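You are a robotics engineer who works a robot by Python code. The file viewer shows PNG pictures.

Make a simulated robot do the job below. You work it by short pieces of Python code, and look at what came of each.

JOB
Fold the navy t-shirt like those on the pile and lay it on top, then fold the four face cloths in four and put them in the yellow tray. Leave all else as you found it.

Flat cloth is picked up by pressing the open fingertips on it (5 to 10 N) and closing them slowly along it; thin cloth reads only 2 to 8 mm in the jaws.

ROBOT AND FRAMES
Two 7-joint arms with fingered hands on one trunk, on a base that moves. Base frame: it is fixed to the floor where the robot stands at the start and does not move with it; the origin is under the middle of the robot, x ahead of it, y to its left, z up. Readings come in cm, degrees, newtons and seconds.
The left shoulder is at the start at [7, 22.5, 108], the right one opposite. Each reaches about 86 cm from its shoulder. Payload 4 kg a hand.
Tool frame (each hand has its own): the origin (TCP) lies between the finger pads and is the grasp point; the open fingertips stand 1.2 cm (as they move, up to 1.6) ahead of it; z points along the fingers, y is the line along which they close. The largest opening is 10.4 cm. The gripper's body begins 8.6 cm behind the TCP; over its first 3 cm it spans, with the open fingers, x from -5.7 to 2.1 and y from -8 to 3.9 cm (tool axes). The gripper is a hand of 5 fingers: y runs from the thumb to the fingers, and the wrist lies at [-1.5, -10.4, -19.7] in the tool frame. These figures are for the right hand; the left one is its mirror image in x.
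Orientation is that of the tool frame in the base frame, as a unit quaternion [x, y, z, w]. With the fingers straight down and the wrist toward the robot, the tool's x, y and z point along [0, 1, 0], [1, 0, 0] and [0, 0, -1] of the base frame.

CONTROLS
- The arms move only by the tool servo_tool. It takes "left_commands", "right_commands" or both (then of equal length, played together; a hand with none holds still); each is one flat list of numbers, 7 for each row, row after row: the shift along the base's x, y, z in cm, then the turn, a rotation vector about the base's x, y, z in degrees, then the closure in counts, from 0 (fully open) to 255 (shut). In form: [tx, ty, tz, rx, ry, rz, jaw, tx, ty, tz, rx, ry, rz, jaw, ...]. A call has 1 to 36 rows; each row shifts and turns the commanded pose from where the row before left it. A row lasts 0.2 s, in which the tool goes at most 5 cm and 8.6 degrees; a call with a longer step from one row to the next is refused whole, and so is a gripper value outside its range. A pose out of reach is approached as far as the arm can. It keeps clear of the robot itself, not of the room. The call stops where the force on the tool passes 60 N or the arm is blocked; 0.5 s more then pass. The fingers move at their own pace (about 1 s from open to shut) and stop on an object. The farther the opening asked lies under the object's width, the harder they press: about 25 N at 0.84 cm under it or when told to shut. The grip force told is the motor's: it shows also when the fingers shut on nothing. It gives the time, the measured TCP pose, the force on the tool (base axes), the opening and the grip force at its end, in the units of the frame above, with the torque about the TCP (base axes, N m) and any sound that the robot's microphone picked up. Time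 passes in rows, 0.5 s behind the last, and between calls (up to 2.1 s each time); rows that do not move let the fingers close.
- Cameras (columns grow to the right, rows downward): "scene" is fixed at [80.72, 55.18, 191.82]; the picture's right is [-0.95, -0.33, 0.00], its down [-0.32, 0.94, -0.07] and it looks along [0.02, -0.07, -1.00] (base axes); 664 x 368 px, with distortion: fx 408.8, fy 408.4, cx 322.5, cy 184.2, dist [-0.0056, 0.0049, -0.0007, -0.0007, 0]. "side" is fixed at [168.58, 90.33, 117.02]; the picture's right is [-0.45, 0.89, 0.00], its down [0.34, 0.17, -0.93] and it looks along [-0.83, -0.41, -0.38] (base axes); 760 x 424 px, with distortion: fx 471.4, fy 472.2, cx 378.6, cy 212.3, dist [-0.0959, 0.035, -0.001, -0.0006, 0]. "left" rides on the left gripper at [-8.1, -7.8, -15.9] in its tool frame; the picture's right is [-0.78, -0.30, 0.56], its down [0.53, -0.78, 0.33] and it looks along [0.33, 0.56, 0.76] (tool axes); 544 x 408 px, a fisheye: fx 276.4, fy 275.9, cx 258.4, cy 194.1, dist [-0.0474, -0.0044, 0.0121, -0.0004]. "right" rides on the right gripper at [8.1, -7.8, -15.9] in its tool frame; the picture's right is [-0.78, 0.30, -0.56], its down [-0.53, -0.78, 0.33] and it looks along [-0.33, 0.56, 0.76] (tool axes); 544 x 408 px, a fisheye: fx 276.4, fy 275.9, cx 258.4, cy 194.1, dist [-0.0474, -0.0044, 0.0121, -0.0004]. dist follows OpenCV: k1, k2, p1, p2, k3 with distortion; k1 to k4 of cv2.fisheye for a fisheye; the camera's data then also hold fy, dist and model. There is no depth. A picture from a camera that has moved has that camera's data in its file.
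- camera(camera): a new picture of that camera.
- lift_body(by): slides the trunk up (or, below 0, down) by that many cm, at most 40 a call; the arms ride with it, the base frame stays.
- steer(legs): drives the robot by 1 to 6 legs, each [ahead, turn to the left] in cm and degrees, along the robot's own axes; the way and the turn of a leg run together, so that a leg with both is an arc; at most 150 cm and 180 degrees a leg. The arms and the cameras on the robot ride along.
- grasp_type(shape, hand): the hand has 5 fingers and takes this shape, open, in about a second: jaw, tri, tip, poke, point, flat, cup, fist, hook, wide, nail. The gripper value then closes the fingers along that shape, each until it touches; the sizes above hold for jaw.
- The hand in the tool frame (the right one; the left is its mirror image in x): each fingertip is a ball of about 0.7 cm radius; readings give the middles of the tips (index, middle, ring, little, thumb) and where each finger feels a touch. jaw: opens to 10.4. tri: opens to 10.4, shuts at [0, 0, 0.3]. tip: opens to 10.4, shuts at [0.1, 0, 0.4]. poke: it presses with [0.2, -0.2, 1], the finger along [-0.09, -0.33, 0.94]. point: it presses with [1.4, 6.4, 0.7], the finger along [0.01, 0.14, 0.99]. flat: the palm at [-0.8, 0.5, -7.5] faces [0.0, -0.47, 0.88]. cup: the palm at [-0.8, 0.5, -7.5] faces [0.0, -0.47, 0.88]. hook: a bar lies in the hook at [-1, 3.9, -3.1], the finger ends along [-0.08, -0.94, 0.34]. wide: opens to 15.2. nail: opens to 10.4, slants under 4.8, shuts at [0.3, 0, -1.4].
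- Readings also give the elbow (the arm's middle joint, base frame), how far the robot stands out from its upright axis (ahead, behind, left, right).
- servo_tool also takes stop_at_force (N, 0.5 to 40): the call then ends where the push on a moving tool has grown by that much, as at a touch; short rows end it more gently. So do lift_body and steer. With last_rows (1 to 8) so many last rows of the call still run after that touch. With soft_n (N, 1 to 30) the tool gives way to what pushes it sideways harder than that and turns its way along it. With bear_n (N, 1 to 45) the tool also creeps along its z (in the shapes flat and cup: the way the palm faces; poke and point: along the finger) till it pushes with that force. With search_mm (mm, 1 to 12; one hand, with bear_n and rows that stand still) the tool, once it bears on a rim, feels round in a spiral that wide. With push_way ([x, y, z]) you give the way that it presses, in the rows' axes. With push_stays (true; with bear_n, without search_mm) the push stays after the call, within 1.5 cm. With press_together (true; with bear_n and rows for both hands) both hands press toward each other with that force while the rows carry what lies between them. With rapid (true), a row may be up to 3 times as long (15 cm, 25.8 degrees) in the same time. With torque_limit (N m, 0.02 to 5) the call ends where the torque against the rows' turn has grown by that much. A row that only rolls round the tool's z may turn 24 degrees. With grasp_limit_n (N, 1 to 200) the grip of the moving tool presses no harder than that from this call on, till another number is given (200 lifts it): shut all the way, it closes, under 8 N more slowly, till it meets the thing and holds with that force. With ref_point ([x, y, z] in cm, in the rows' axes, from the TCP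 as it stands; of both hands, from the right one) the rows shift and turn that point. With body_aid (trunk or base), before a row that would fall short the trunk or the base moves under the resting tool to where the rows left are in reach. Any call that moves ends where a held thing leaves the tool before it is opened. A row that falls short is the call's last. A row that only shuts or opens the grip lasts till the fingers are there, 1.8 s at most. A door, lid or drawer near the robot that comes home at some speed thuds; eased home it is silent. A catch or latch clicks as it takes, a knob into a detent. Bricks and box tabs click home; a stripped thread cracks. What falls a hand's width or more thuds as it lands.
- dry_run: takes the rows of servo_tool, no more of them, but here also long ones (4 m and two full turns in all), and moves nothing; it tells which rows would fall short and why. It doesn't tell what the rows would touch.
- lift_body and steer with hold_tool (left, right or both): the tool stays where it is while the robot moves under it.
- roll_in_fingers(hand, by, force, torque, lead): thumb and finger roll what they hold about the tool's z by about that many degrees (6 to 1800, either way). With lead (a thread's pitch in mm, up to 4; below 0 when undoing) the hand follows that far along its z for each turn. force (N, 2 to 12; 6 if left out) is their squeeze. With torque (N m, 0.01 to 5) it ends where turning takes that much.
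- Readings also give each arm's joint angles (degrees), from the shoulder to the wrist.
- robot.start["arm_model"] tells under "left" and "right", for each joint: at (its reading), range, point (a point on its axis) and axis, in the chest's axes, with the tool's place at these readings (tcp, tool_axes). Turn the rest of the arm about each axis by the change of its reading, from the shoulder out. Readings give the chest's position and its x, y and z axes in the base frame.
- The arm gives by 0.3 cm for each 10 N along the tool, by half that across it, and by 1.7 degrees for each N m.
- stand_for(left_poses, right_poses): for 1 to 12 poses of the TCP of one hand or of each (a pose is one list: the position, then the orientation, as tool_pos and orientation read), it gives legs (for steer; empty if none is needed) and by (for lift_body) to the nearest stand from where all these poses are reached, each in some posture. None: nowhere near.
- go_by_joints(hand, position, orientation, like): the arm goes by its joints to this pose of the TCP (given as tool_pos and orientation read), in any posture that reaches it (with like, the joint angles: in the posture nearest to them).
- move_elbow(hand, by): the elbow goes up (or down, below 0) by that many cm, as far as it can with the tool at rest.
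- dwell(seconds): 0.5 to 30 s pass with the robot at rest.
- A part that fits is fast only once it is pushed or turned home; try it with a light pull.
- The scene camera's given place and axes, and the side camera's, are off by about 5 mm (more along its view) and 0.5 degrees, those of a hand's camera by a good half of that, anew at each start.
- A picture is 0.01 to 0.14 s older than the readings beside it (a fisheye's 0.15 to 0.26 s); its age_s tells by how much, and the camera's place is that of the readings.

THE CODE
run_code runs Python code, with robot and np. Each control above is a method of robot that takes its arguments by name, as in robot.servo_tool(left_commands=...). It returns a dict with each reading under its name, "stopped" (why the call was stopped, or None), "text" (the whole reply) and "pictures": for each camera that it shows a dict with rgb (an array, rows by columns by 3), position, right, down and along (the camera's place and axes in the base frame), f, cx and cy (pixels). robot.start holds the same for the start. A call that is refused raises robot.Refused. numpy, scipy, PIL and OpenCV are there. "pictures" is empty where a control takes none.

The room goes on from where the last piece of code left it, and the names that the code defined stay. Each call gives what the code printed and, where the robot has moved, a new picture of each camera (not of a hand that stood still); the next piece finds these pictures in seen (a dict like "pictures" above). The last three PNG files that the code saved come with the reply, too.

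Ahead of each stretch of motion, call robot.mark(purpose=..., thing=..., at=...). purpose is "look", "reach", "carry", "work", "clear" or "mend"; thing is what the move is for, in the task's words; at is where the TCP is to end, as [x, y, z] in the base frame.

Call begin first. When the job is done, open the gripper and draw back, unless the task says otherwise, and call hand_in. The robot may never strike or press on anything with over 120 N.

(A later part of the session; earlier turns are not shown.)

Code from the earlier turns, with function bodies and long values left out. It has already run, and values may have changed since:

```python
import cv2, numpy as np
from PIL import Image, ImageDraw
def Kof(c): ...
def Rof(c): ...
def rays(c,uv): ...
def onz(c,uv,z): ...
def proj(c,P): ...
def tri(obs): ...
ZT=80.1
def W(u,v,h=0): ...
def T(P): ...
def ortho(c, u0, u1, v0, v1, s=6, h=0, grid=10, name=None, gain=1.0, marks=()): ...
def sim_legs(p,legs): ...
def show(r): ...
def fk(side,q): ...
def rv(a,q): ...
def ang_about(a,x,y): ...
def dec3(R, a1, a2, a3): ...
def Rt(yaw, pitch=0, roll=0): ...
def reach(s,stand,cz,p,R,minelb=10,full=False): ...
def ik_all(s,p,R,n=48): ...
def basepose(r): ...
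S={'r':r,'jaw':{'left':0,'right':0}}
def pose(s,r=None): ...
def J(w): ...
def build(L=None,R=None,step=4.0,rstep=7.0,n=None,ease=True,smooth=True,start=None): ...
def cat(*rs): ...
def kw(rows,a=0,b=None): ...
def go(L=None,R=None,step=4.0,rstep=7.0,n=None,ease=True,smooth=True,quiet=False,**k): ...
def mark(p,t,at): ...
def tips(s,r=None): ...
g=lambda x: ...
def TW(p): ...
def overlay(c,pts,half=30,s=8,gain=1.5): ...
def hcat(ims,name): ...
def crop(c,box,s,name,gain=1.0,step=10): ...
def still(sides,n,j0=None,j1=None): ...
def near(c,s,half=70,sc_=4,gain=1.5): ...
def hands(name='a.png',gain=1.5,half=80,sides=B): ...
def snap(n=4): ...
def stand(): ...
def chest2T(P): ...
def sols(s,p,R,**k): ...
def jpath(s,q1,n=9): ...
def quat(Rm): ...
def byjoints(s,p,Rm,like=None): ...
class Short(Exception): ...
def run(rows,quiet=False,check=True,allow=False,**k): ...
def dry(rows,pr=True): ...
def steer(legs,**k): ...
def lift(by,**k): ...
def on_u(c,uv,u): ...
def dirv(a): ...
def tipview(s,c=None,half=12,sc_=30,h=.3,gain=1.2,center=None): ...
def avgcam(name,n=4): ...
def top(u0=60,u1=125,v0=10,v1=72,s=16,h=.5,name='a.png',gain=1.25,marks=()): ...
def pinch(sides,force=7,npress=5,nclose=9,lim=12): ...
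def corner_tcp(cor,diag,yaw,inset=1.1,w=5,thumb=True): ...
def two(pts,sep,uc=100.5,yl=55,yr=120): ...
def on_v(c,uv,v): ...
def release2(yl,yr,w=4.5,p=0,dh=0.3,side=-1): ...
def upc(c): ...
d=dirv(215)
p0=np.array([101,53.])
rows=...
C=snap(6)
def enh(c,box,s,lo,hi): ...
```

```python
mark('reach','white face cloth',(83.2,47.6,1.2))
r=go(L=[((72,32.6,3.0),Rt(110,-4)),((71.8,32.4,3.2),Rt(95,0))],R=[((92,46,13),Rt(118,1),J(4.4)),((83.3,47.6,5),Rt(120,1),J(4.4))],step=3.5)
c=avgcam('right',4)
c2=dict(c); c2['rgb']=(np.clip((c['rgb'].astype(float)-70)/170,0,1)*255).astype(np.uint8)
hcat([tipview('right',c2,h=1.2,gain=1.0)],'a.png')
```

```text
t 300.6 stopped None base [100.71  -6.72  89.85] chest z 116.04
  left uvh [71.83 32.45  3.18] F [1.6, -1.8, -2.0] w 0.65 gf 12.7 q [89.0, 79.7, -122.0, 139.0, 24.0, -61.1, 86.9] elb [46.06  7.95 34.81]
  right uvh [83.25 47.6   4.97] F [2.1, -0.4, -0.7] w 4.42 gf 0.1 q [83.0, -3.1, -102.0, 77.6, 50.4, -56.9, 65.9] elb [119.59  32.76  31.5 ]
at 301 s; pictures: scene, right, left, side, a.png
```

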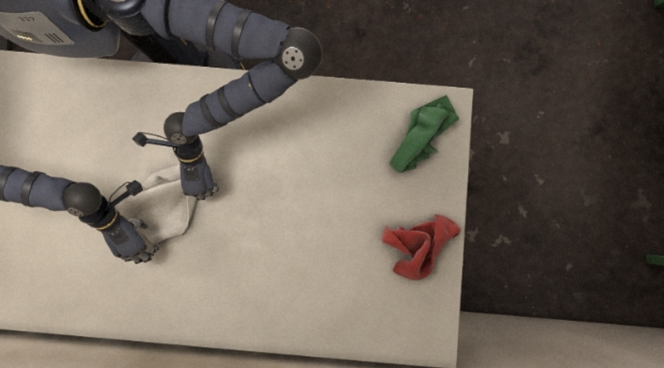

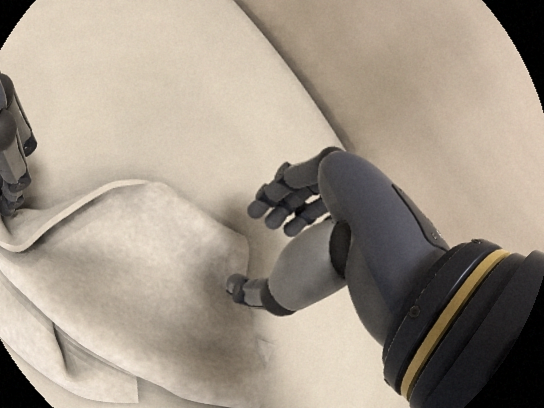

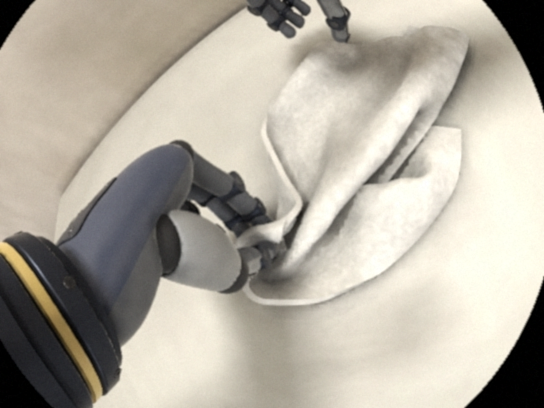

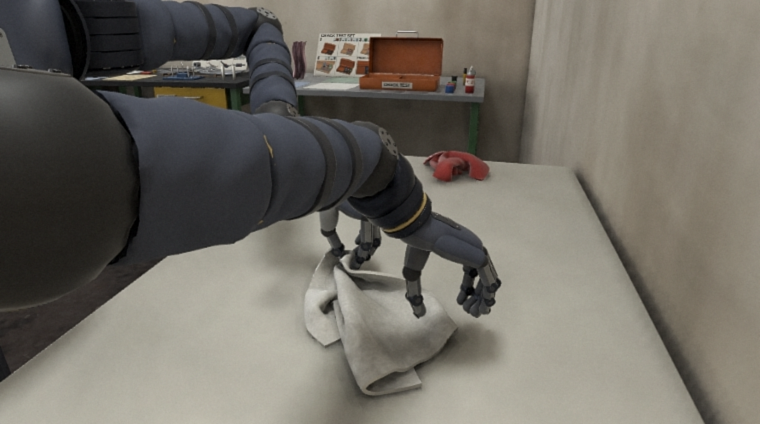

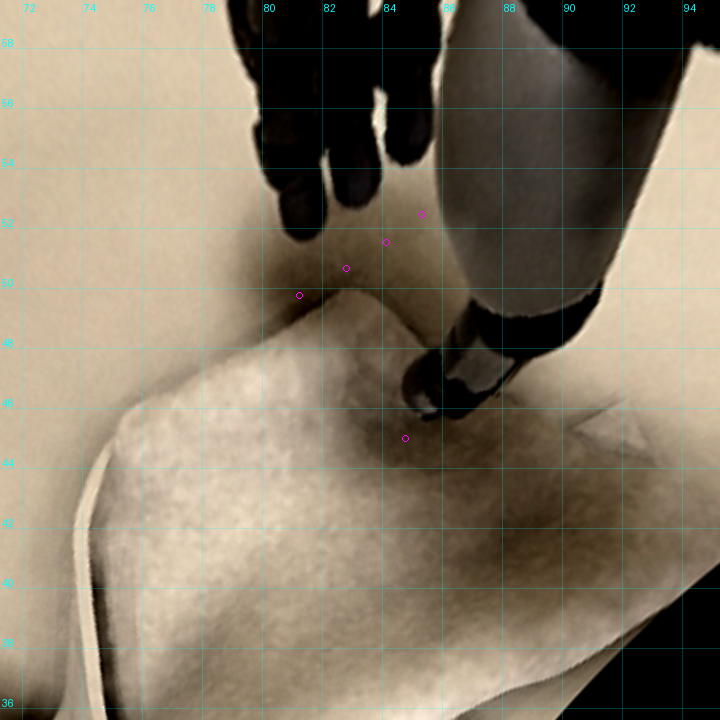

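```python
mark('reach','white face cloth',(82.5,46.9,1.2))
r=go(R=[((82.5,46.9,1.8),Rt(120,1))],step=2,quiet=True)
r=pinch(['right'],force=6,npress=5,nclose=8); print(r['right_fingertips'])
hands(gain=1.0)
```

```text
t 306.5 stopped None base [100.74  -6.8   89.85] chest z 116.09
  left uvh [71.84 32.41  3.21] F [1.3, -1.0, 0.1] w 0.65 gf 12.1 q [88.9, 79.6, -122.0, 139.0, 23.9, -61.1, 87.1] elb [46.06  7.95 34.81]
  right uvh [82.46 46.86  1.04] F [3.2, -1.2, 6.5] w 1.34 gf 12.0 q [73.5, -4.3, -97.5, 74.4, 41.4, -58.7, 63.7] elb [118.86  31.51  26.5 ]
[[0.55, 1.2, 0.35], [-1.11, 1.28, 0.19], [-2.67, 1.02, 0.05], [-4.26, 1.19, -1.2], [0.1, -0.59, 0.01]]
at 306 s; pictures: scene, right, side, a.png
```

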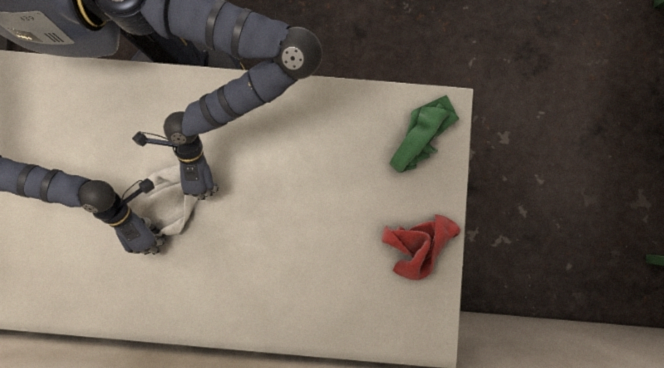

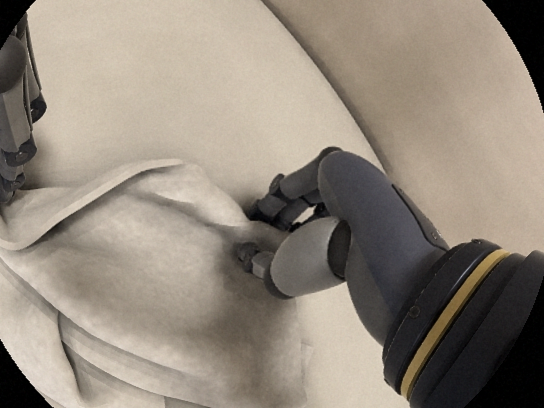

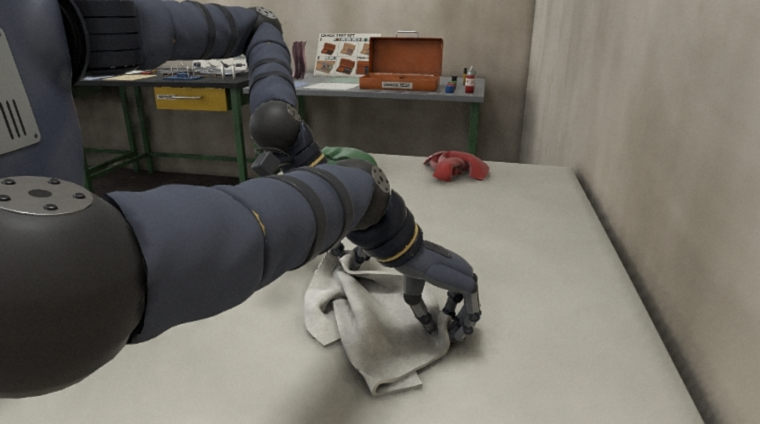

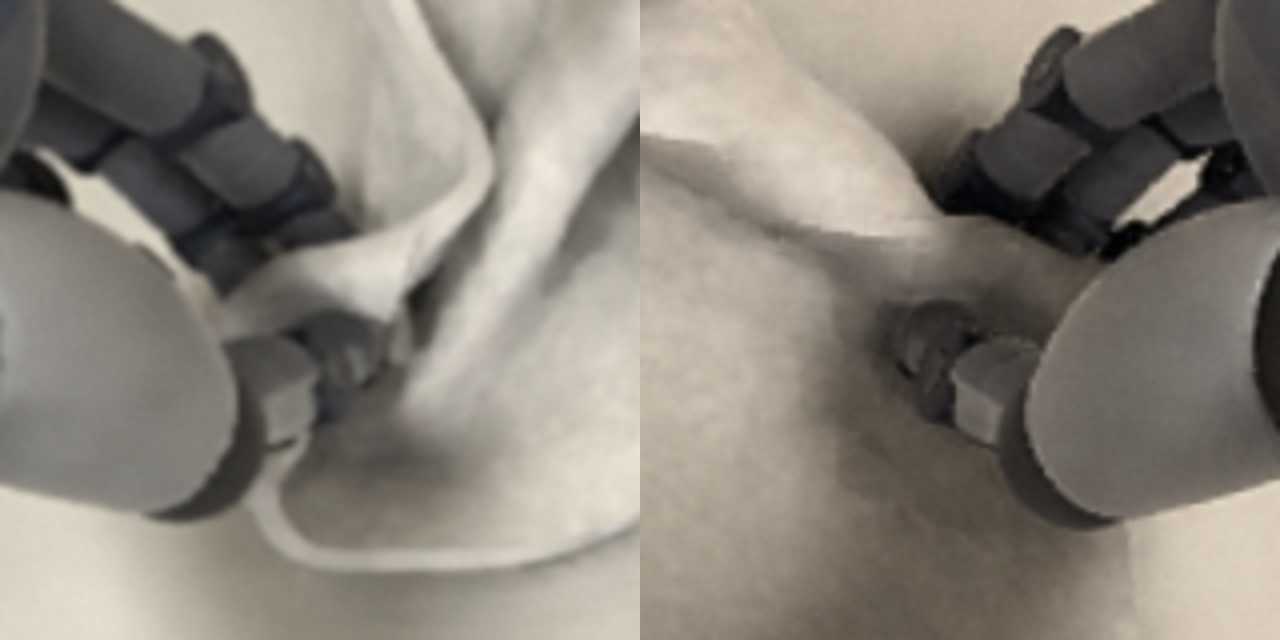

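```python
mark('work','white face cloth',(91,50,30))
r=go(L=[((72,32.8,4.5),Rt(95)),((78,42,18),Rt(80)),((91,50,30),Rt(62,3))],R=[((82.6,46.9,3.2),Rt(120,1)),((94,49,18),Rt(116)),((110,50,30),Rt(112,3))],step=2.5)
C=snap(2)
hcat([enh(C['left'],(200,10,450,350),3,60,250),enh(C['right'],(50,10,300,350),3,60,240)],'a.png')
```

```text
t 310.6 stopped None base [100.74  -6.73  89.85] chest z 116.18
  left uvh [91.07 50.03 30.  ] F [-0.1, -1.2, -0.2] w 0.65 gf 12.3 q [114.2, 41.1, -98.0, 103.5, 85.3, -61.2, 39.1] elb [58.06 24.4  46.5 ]
  right uvh [110.13  50.02  29.73] F [-0.6, -1.2, -1.1] w 1.1 gf 12.2 q [93.2, 37.7, -70.9, 104.1, 70.2, -81.0, 43.5] elb [141.94  27.32  38.3 ]
at 313 s; pictures: scene, right, left, side, a.png
```

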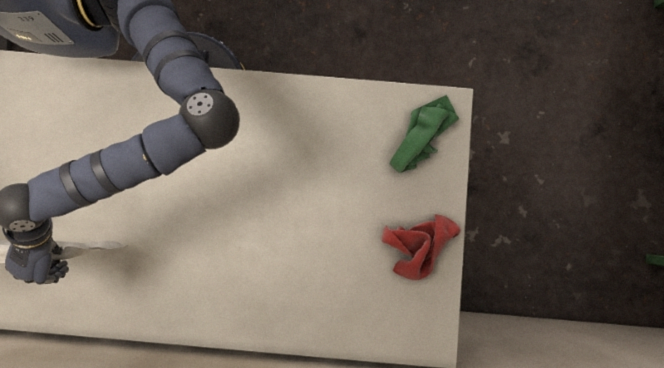

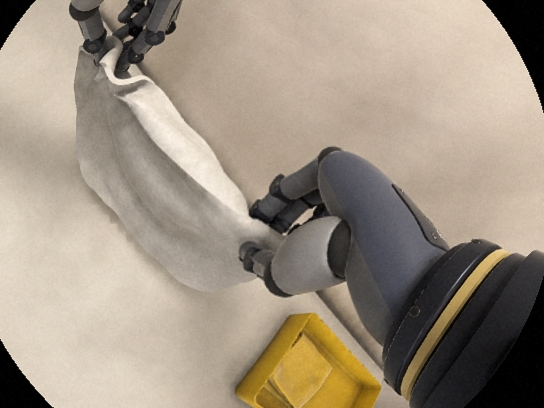

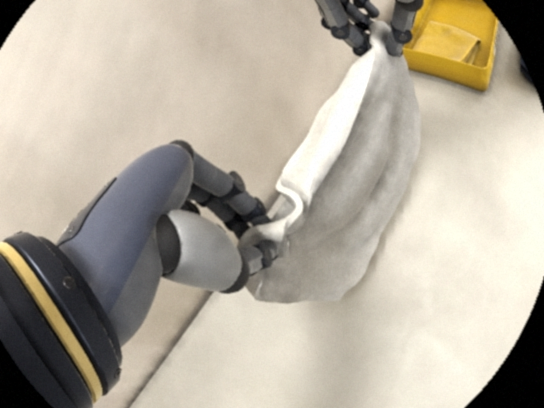

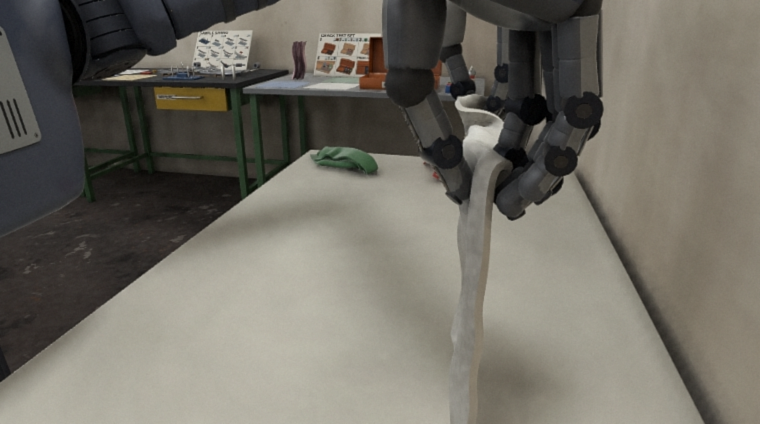

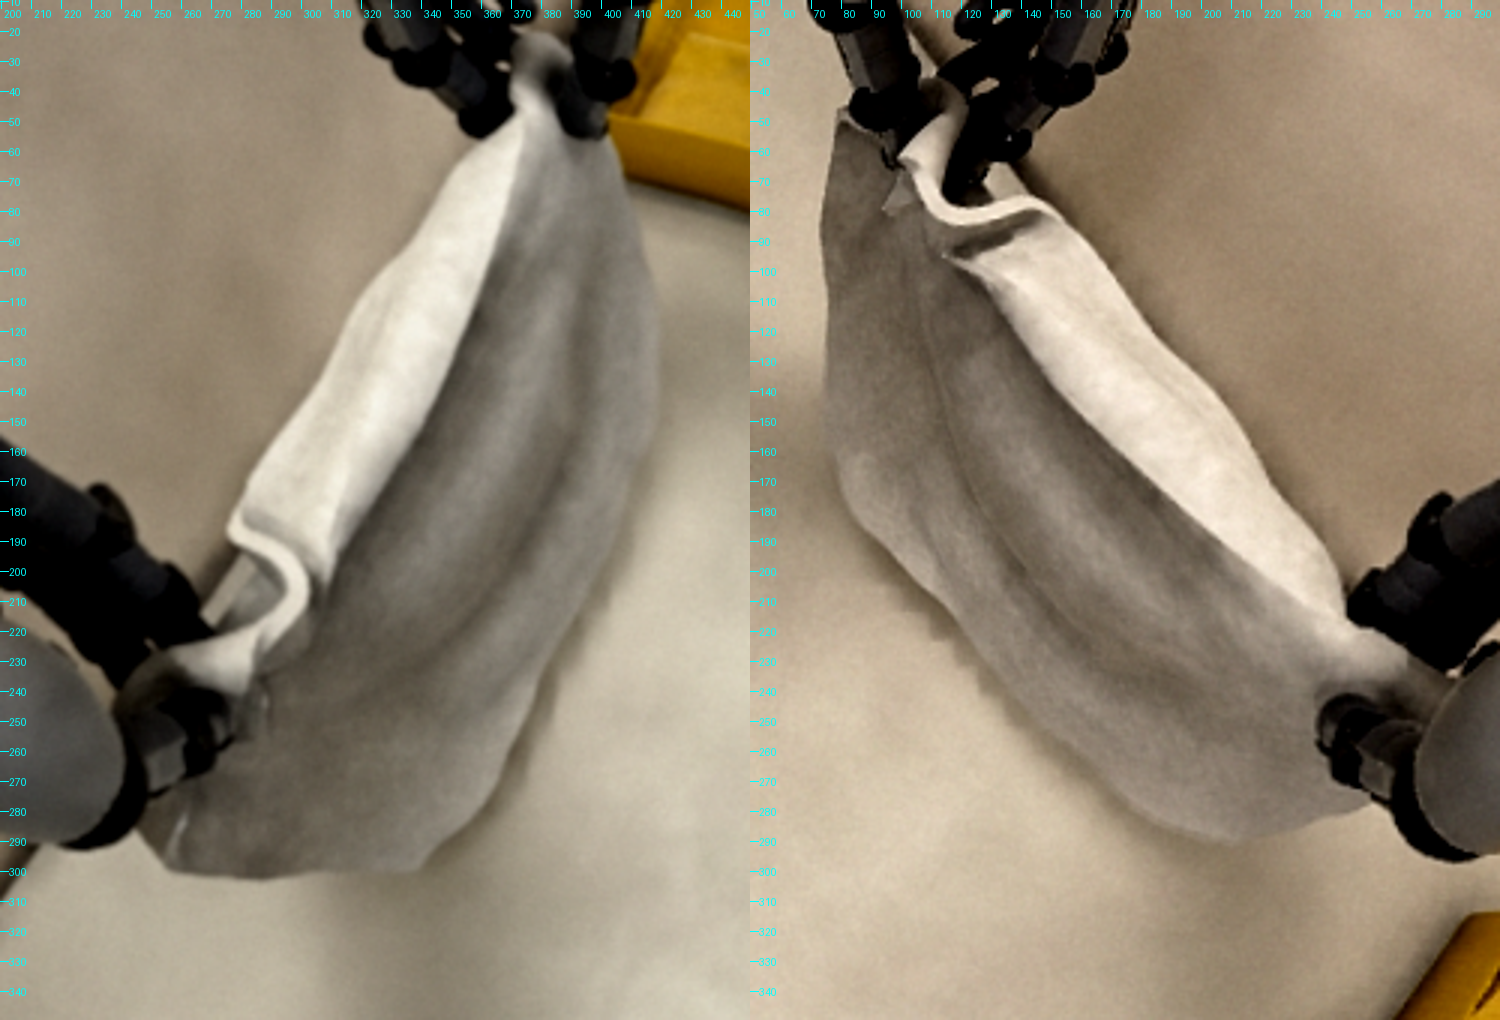

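```python
import inspect
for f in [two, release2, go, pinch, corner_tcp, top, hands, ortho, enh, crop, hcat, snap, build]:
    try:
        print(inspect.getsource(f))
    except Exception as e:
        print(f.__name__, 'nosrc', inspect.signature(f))
C=snap(3)
print(C.keys())
show(S['r'])
crop(C['side'],(150,60,560,330),2.5,'side.png')
top(0,180,-5,80,6,0,'top.png')
hands('hands.png')
```

```text
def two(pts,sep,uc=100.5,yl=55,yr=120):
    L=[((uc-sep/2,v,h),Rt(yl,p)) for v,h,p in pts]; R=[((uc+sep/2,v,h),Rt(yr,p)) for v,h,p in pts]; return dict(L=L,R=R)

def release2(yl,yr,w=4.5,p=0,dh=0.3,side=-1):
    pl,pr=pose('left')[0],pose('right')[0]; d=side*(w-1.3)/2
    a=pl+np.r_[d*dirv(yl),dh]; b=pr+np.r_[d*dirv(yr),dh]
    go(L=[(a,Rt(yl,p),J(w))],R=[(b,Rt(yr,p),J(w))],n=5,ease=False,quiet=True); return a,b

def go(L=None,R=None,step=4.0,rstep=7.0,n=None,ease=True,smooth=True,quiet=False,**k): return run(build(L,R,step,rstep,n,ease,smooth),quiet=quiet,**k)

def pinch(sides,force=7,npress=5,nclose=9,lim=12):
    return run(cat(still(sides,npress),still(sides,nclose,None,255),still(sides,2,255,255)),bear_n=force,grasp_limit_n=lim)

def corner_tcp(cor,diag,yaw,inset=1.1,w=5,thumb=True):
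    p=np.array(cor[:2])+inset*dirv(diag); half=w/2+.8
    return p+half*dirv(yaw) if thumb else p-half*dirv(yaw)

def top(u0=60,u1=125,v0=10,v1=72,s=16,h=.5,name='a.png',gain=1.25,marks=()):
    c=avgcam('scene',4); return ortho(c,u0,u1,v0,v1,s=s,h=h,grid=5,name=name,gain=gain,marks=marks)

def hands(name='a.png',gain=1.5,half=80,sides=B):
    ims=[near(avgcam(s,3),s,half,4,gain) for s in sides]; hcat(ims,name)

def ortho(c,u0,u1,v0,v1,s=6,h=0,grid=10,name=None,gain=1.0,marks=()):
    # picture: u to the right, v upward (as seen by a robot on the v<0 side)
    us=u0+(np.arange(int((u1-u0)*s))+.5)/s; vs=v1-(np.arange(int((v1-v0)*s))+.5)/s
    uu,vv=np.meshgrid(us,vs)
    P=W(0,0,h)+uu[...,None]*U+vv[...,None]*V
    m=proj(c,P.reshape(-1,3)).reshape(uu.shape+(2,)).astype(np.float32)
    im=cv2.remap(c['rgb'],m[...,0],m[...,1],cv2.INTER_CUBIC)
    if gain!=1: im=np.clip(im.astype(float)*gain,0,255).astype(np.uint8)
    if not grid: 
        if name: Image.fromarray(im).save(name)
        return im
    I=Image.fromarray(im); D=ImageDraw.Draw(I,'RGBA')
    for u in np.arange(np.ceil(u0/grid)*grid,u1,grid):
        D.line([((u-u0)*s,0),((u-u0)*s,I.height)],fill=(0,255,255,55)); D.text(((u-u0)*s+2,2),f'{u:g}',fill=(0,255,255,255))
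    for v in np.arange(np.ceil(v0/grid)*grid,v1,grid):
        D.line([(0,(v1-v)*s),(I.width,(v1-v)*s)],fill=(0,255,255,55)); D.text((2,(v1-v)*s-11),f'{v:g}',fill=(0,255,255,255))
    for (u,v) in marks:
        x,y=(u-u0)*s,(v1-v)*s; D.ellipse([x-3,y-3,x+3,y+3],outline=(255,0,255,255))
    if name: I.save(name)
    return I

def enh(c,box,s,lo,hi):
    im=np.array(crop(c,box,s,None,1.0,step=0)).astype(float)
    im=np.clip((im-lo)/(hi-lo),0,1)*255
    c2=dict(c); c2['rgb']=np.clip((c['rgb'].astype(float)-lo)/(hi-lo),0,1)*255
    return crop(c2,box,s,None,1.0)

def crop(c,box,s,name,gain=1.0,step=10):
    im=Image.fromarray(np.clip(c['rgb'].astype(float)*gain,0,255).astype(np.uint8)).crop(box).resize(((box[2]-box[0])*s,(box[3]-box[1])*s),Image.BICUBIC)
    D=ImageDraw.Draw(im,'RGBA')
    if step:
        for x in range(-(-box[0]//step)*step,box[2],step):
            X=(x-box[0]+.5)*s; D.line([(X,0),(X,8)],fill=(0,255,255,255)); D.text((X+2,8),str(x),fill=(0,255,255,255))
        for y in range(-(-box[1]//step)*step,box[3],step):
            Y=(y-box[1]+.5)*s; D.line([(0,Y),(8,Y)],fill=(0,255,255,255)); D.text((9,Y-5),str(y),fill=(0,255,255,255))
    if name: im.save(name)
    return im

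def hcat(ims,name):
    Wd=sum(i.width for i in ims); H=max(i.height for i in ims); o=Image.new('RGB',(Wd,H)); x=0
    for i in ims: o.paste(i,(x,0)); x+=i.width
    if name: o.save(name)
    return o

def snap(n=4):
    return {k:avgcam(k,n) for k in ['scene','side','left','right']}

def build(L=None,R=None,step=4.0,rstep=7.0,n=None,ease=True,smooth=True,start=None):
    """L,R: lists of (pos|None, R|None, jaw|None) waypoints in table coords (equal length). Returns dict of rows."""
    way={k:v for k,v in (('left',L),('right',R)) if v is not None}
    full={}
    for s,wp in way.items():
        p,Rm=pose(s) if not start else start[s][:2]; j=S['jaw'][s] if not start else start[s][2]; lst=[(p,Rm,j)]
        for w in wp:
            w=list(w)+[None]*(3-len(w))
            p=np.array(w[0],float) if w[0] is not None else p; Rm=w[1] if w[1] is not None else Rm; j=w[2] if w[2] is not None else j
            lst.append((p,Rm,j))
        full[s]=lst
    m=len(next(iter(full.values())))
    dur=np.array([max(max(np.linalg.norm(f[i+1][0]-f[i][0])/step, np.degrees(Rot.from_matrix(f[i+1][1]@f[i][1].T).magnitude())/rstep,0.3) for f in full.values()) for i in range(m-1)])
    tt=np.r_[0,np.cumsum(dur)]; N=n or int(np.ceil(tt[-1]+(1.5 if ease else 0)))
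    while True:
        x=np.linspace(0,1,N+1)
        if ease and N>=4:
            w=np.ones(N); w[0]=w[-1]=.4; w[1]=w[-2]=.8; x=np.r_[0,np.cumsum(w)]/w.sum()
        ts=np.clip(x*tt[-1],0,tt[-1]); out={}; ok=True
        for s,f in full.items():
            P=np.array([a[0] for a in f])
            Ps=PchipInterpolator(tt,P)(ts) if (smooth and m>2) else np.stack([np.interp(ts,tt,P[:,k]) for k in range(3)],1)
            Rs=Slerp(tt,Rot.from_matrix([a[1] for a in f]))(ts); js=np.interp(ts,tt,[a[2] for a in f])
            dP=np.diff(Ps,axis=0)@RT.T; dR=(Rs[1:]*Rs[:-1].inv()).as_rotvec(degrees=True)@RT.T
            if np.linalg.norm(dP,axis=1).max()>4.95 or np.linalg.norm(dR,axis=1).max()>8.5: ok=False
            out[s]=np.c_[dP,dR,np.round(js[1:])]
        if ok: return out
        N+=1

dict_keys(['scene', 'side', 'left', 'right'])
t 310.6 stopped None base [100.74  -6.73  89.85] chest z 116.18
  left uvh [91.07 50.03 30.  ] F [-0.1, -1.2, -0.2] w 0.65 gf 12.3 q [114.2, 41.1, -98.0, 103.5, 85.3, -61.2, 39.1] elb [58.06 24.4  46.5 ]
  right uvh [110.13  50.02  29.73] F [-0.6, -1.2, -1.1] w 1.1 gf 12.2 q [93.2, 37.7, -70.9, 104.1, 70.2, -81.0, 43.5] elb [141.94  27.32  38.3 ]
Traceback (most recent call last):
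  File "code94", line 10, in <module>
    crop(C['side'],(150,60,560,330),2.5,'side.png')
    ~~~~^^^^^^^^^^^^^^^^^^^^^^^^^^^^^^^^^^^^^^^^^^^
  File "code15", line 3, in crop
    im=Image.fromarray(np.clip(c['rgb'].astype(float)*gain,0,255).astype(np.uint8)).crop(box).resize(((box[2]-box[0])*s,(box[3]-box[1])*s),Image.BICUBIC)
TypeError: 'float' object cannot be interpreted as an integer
at 313 s; pictures: none, as the robot has not moved
```

```python
crop(C['side'],(200,60,600,330),3,'side.png')
top(0,180,-5,80,7,0,'top.png')
hcat([Image.fromarray(C['left']['rgb']),Image.fromarray(C['right']['rgb'])],'hands.png')
```

```text
at 313 s; pictures: side.png, top.png, hands.png
```

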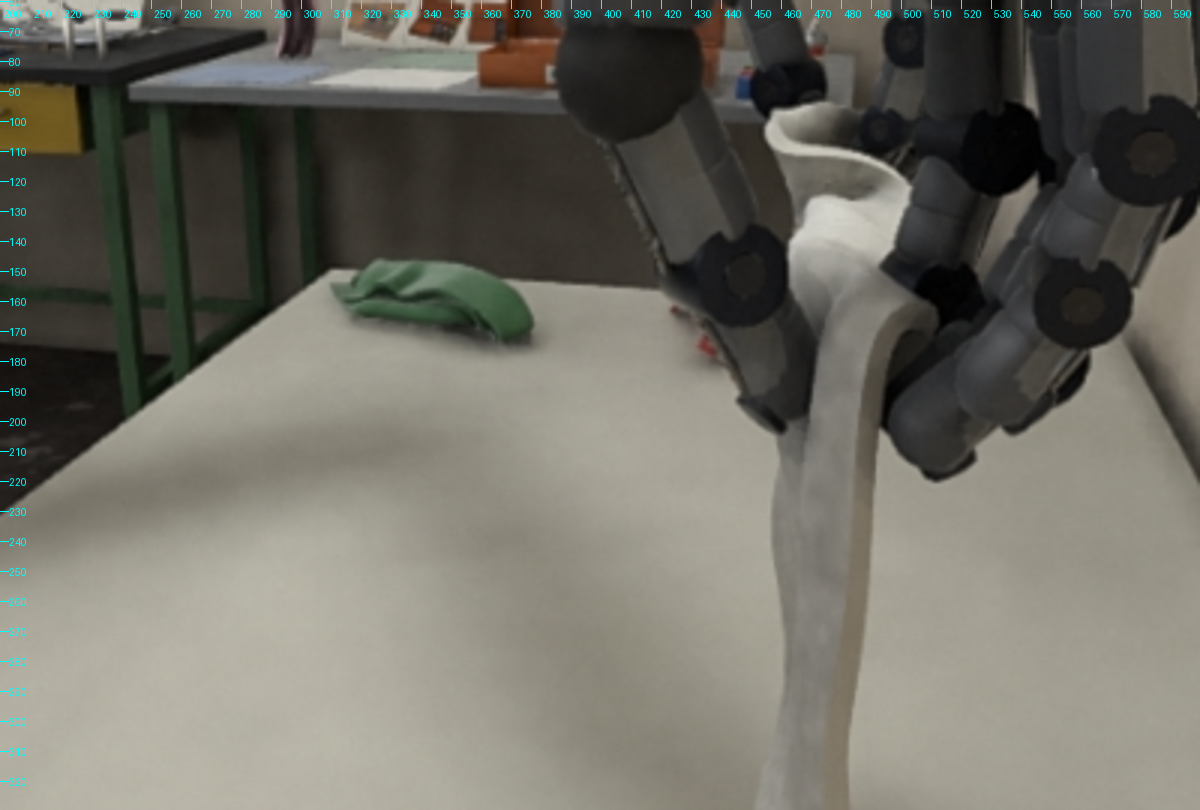

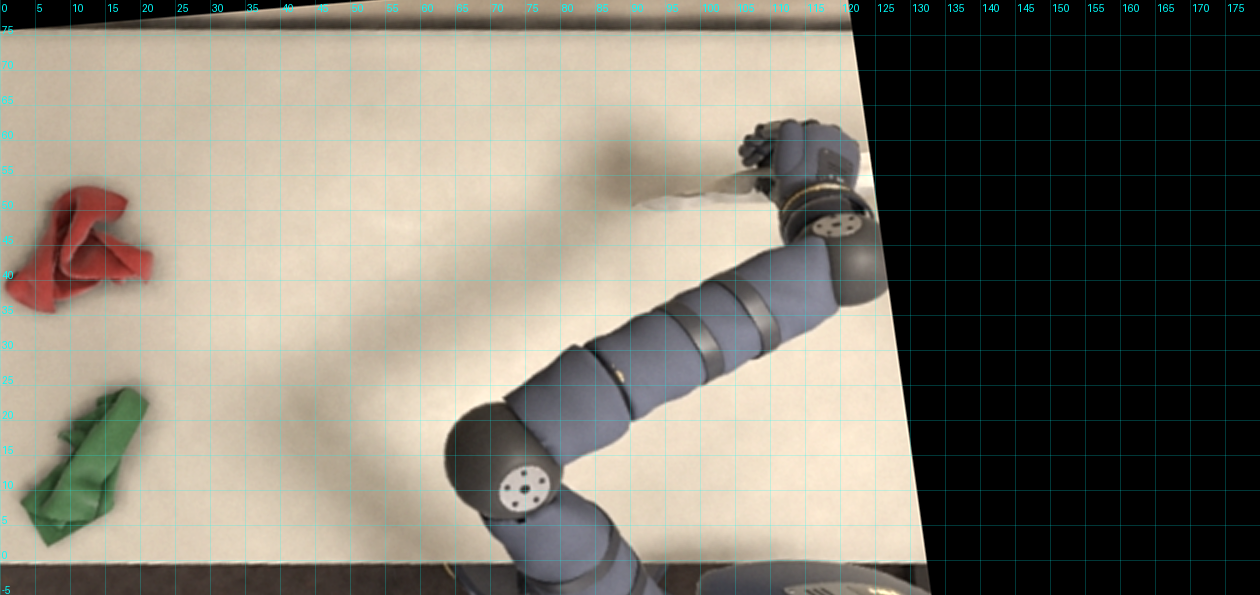

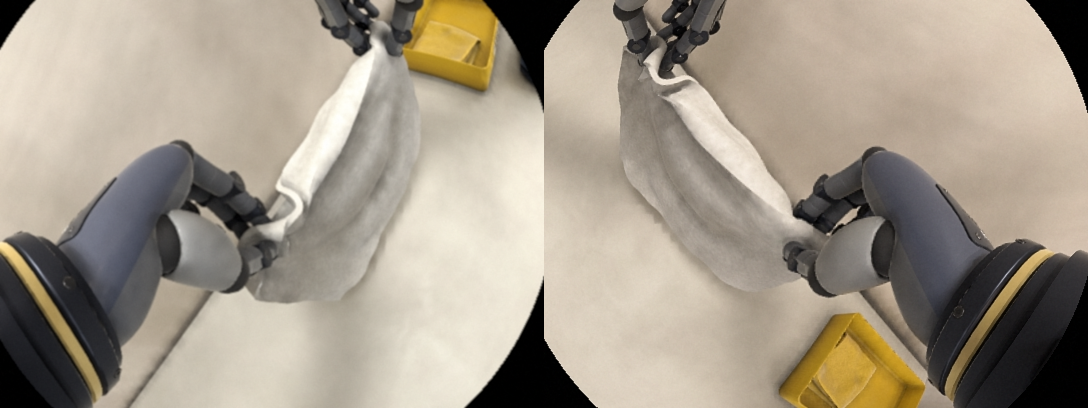

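```python
print(T(C['scene']['position']))
crop(C['side'],(330,60,700,424),3,'side.png')
a=enh(C['left'],(220,10,460,320),3,60,230); b=enh(C['right'],(50,10,290,320),3,60,230)
hcat([a,b],'hands.png')
enh(C['scene'],(0,0,664,368),2,100,255).save('top.png')
```

```text
[ 38.35  37.73 111.72]
at 313 s; pictures: side.png, hands.png, top.png
```

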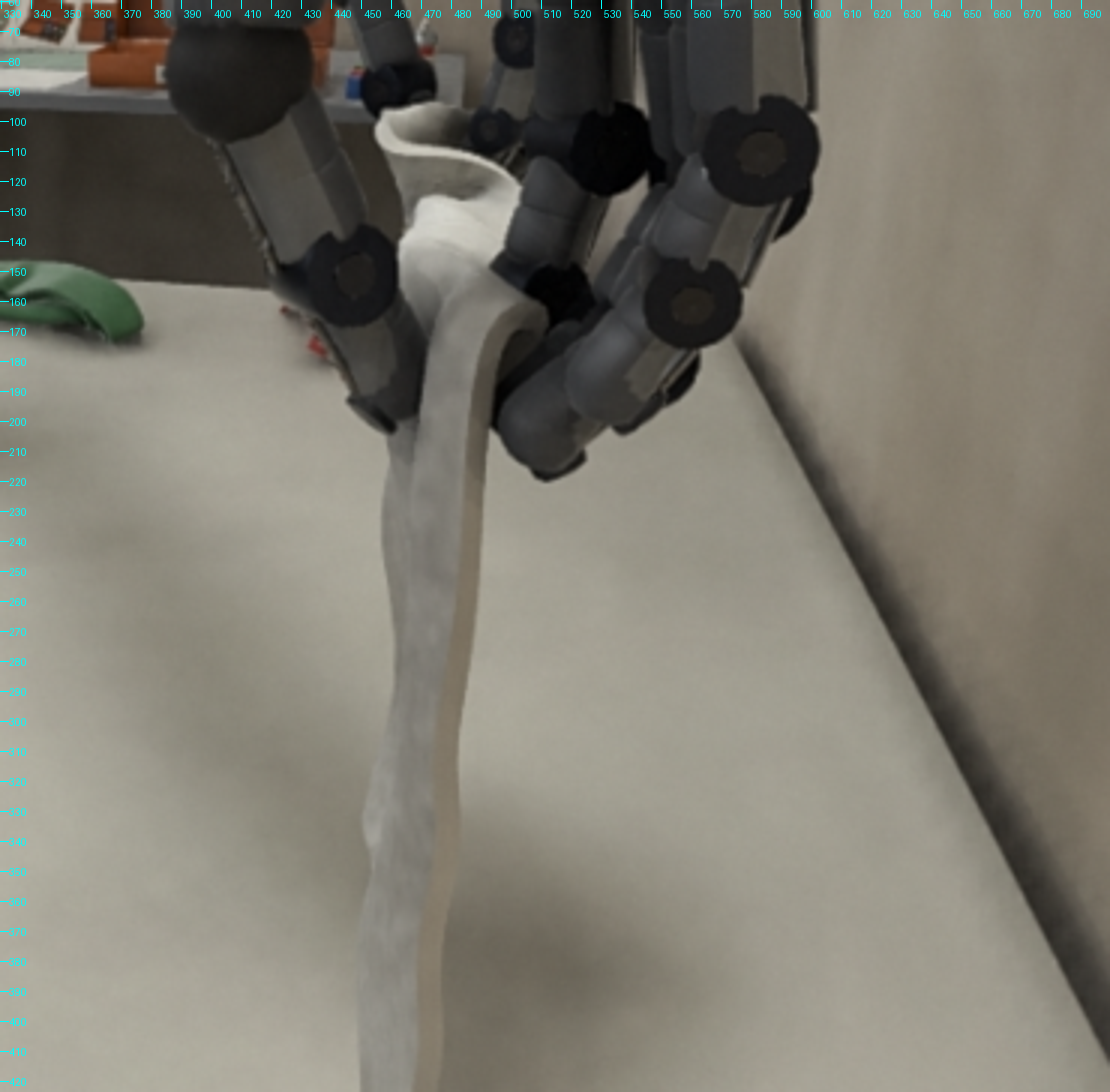

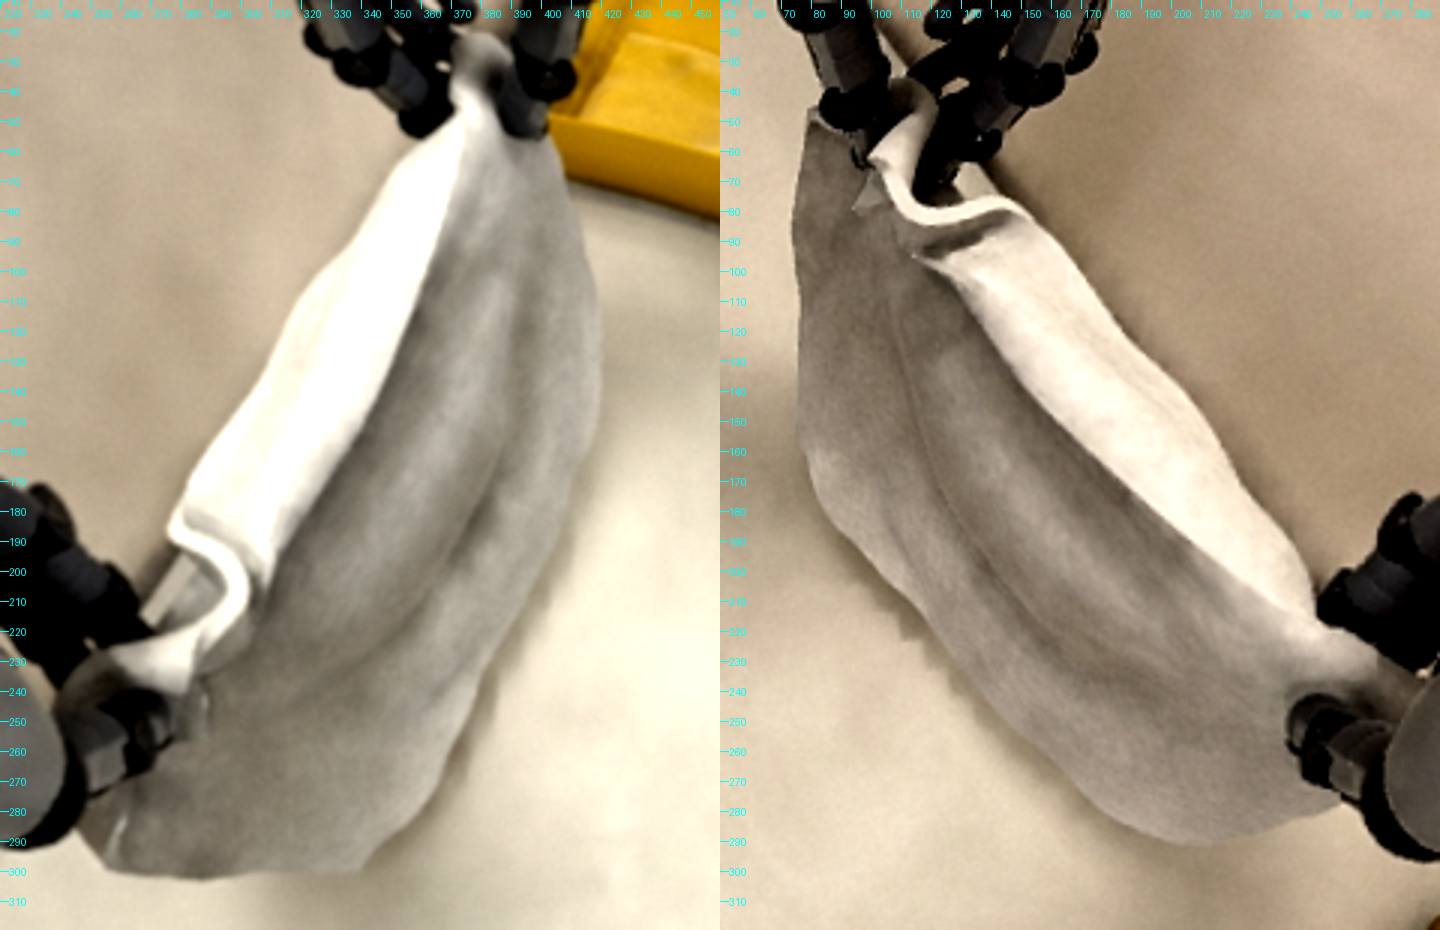

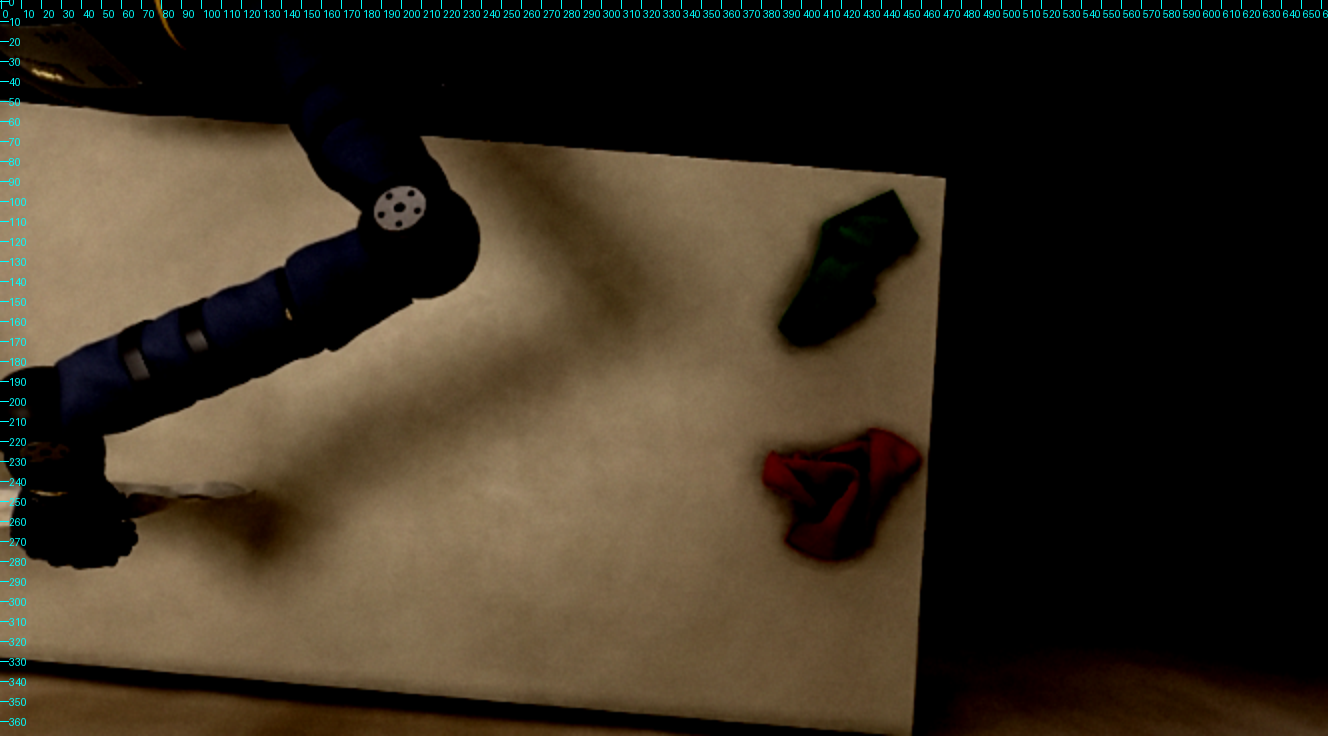

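```python
print(tri([(C['left'],(339,299)),(C['right'],(76,160)),(C['scene'],(127,245))]))
print(tri([(C['left'],(418,150)),(C['right'],(190,289))]))
print('S', tri([(C['left'],(277,185)),(C['right'],(149,80))]))
print('S2', tri([(C['left'],(301,205)),(C['right'],(113,82))]))
print('top-left', tri([(C['left'],(238,285)),(C['right'],(79,46))]))
print('flap', tri([(C['left'],(281,256)),(C['right'],(94,79))]))
print(tips('left'),tips('right'))
```

```text
(array([125.35,  79.1 ,  86.3 ]), [0.33, 0.29, 0.1])
(array([150.79,  88.53,  83.65]), [0.44, 0.44])
S (array([132.21,  82.8 , 109.91]), [0.08, 0.08])
S2 (array([132.73,  79.39, 110.83]), [0.11, 0.11])
top-left (array([125.36,  78.5 , 109.07]), [0.74, 0.74])
flap (array([128.53,  79.49, 107.08]), [0.29, 0.29])
[[92.06 50.76 29.68]
 [90.68 51.49 29.67]
 [88.92 51.86 30.04]
 [87.62 52.74 31.32]
 [90.88 49.44 29.72]] [[109.07  50.94  29.41]
 [110.67  51.56  29.47]
 [112.34  51.81  29.79]
 [113.74  52.48  31.  ]
 [110.27  49.48  29.61]]
at 313 s; pictures: none, as the robot has not moved
```

```python
for P in ([125.35,79.1,86.3],[150.79,88.53,83.65],[132.21,82.8,109.91],[125.36,78.5,109.07],[128.53,79.49,107.08]): print(T(np.array(P)).round(1))
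mark('work','white face cloth: drape the lower half on the table',(90.3,51,10))
pts=[(38,28,3),(35.5,25,3),(36,23,3),(39.5,20.5,3),(51,10,3)]
k=two(pts,20.3,yl=60,yr=114)
r=go(**k,step=3.2)
C=snap(3)
crop(C['side'],(130,100,600,424),2,'side.png')
top(70,130,20,70,16,0.5,'top.png',gain=1.1)
a=enh(C['left'],(150,0,544,408),2,60,230); b=enh(C['right'],(0,0,394,408),2,60,230)
hcat([a,b],'hands.png')
```

```text
[87.5 50.   6.2]
[114.5  52.9   3.6]
[95.  51.9 29.8]
[87.3 49.4 29. ]
[90.7 49.6 27. ]
t 315.9 stopped None base [100.72  -6.72  89.85] chest z 116.09
  left uvh [90.35 50.9   9.98] F [1.6, -2.1, 1.0] w 0.65 gf 11.5 q [95.3, 41.7, -109.1, 104.7, 59.6, -42.8, 49.5] elb [57.8  26.22 37.7 ]
  right uvh [110.51  50.91   9.99] F [-0.8, -2.0, 0.4] w 1.1 gf 12.0 q [74.8, 41.1, -82.8, 105.6, 50.1, -60.4, 47.1] elb [143.53  25.47  29.4 ]
at 316 s; pictures: scene, right, left, side, side.png, top.png, hands.png
```

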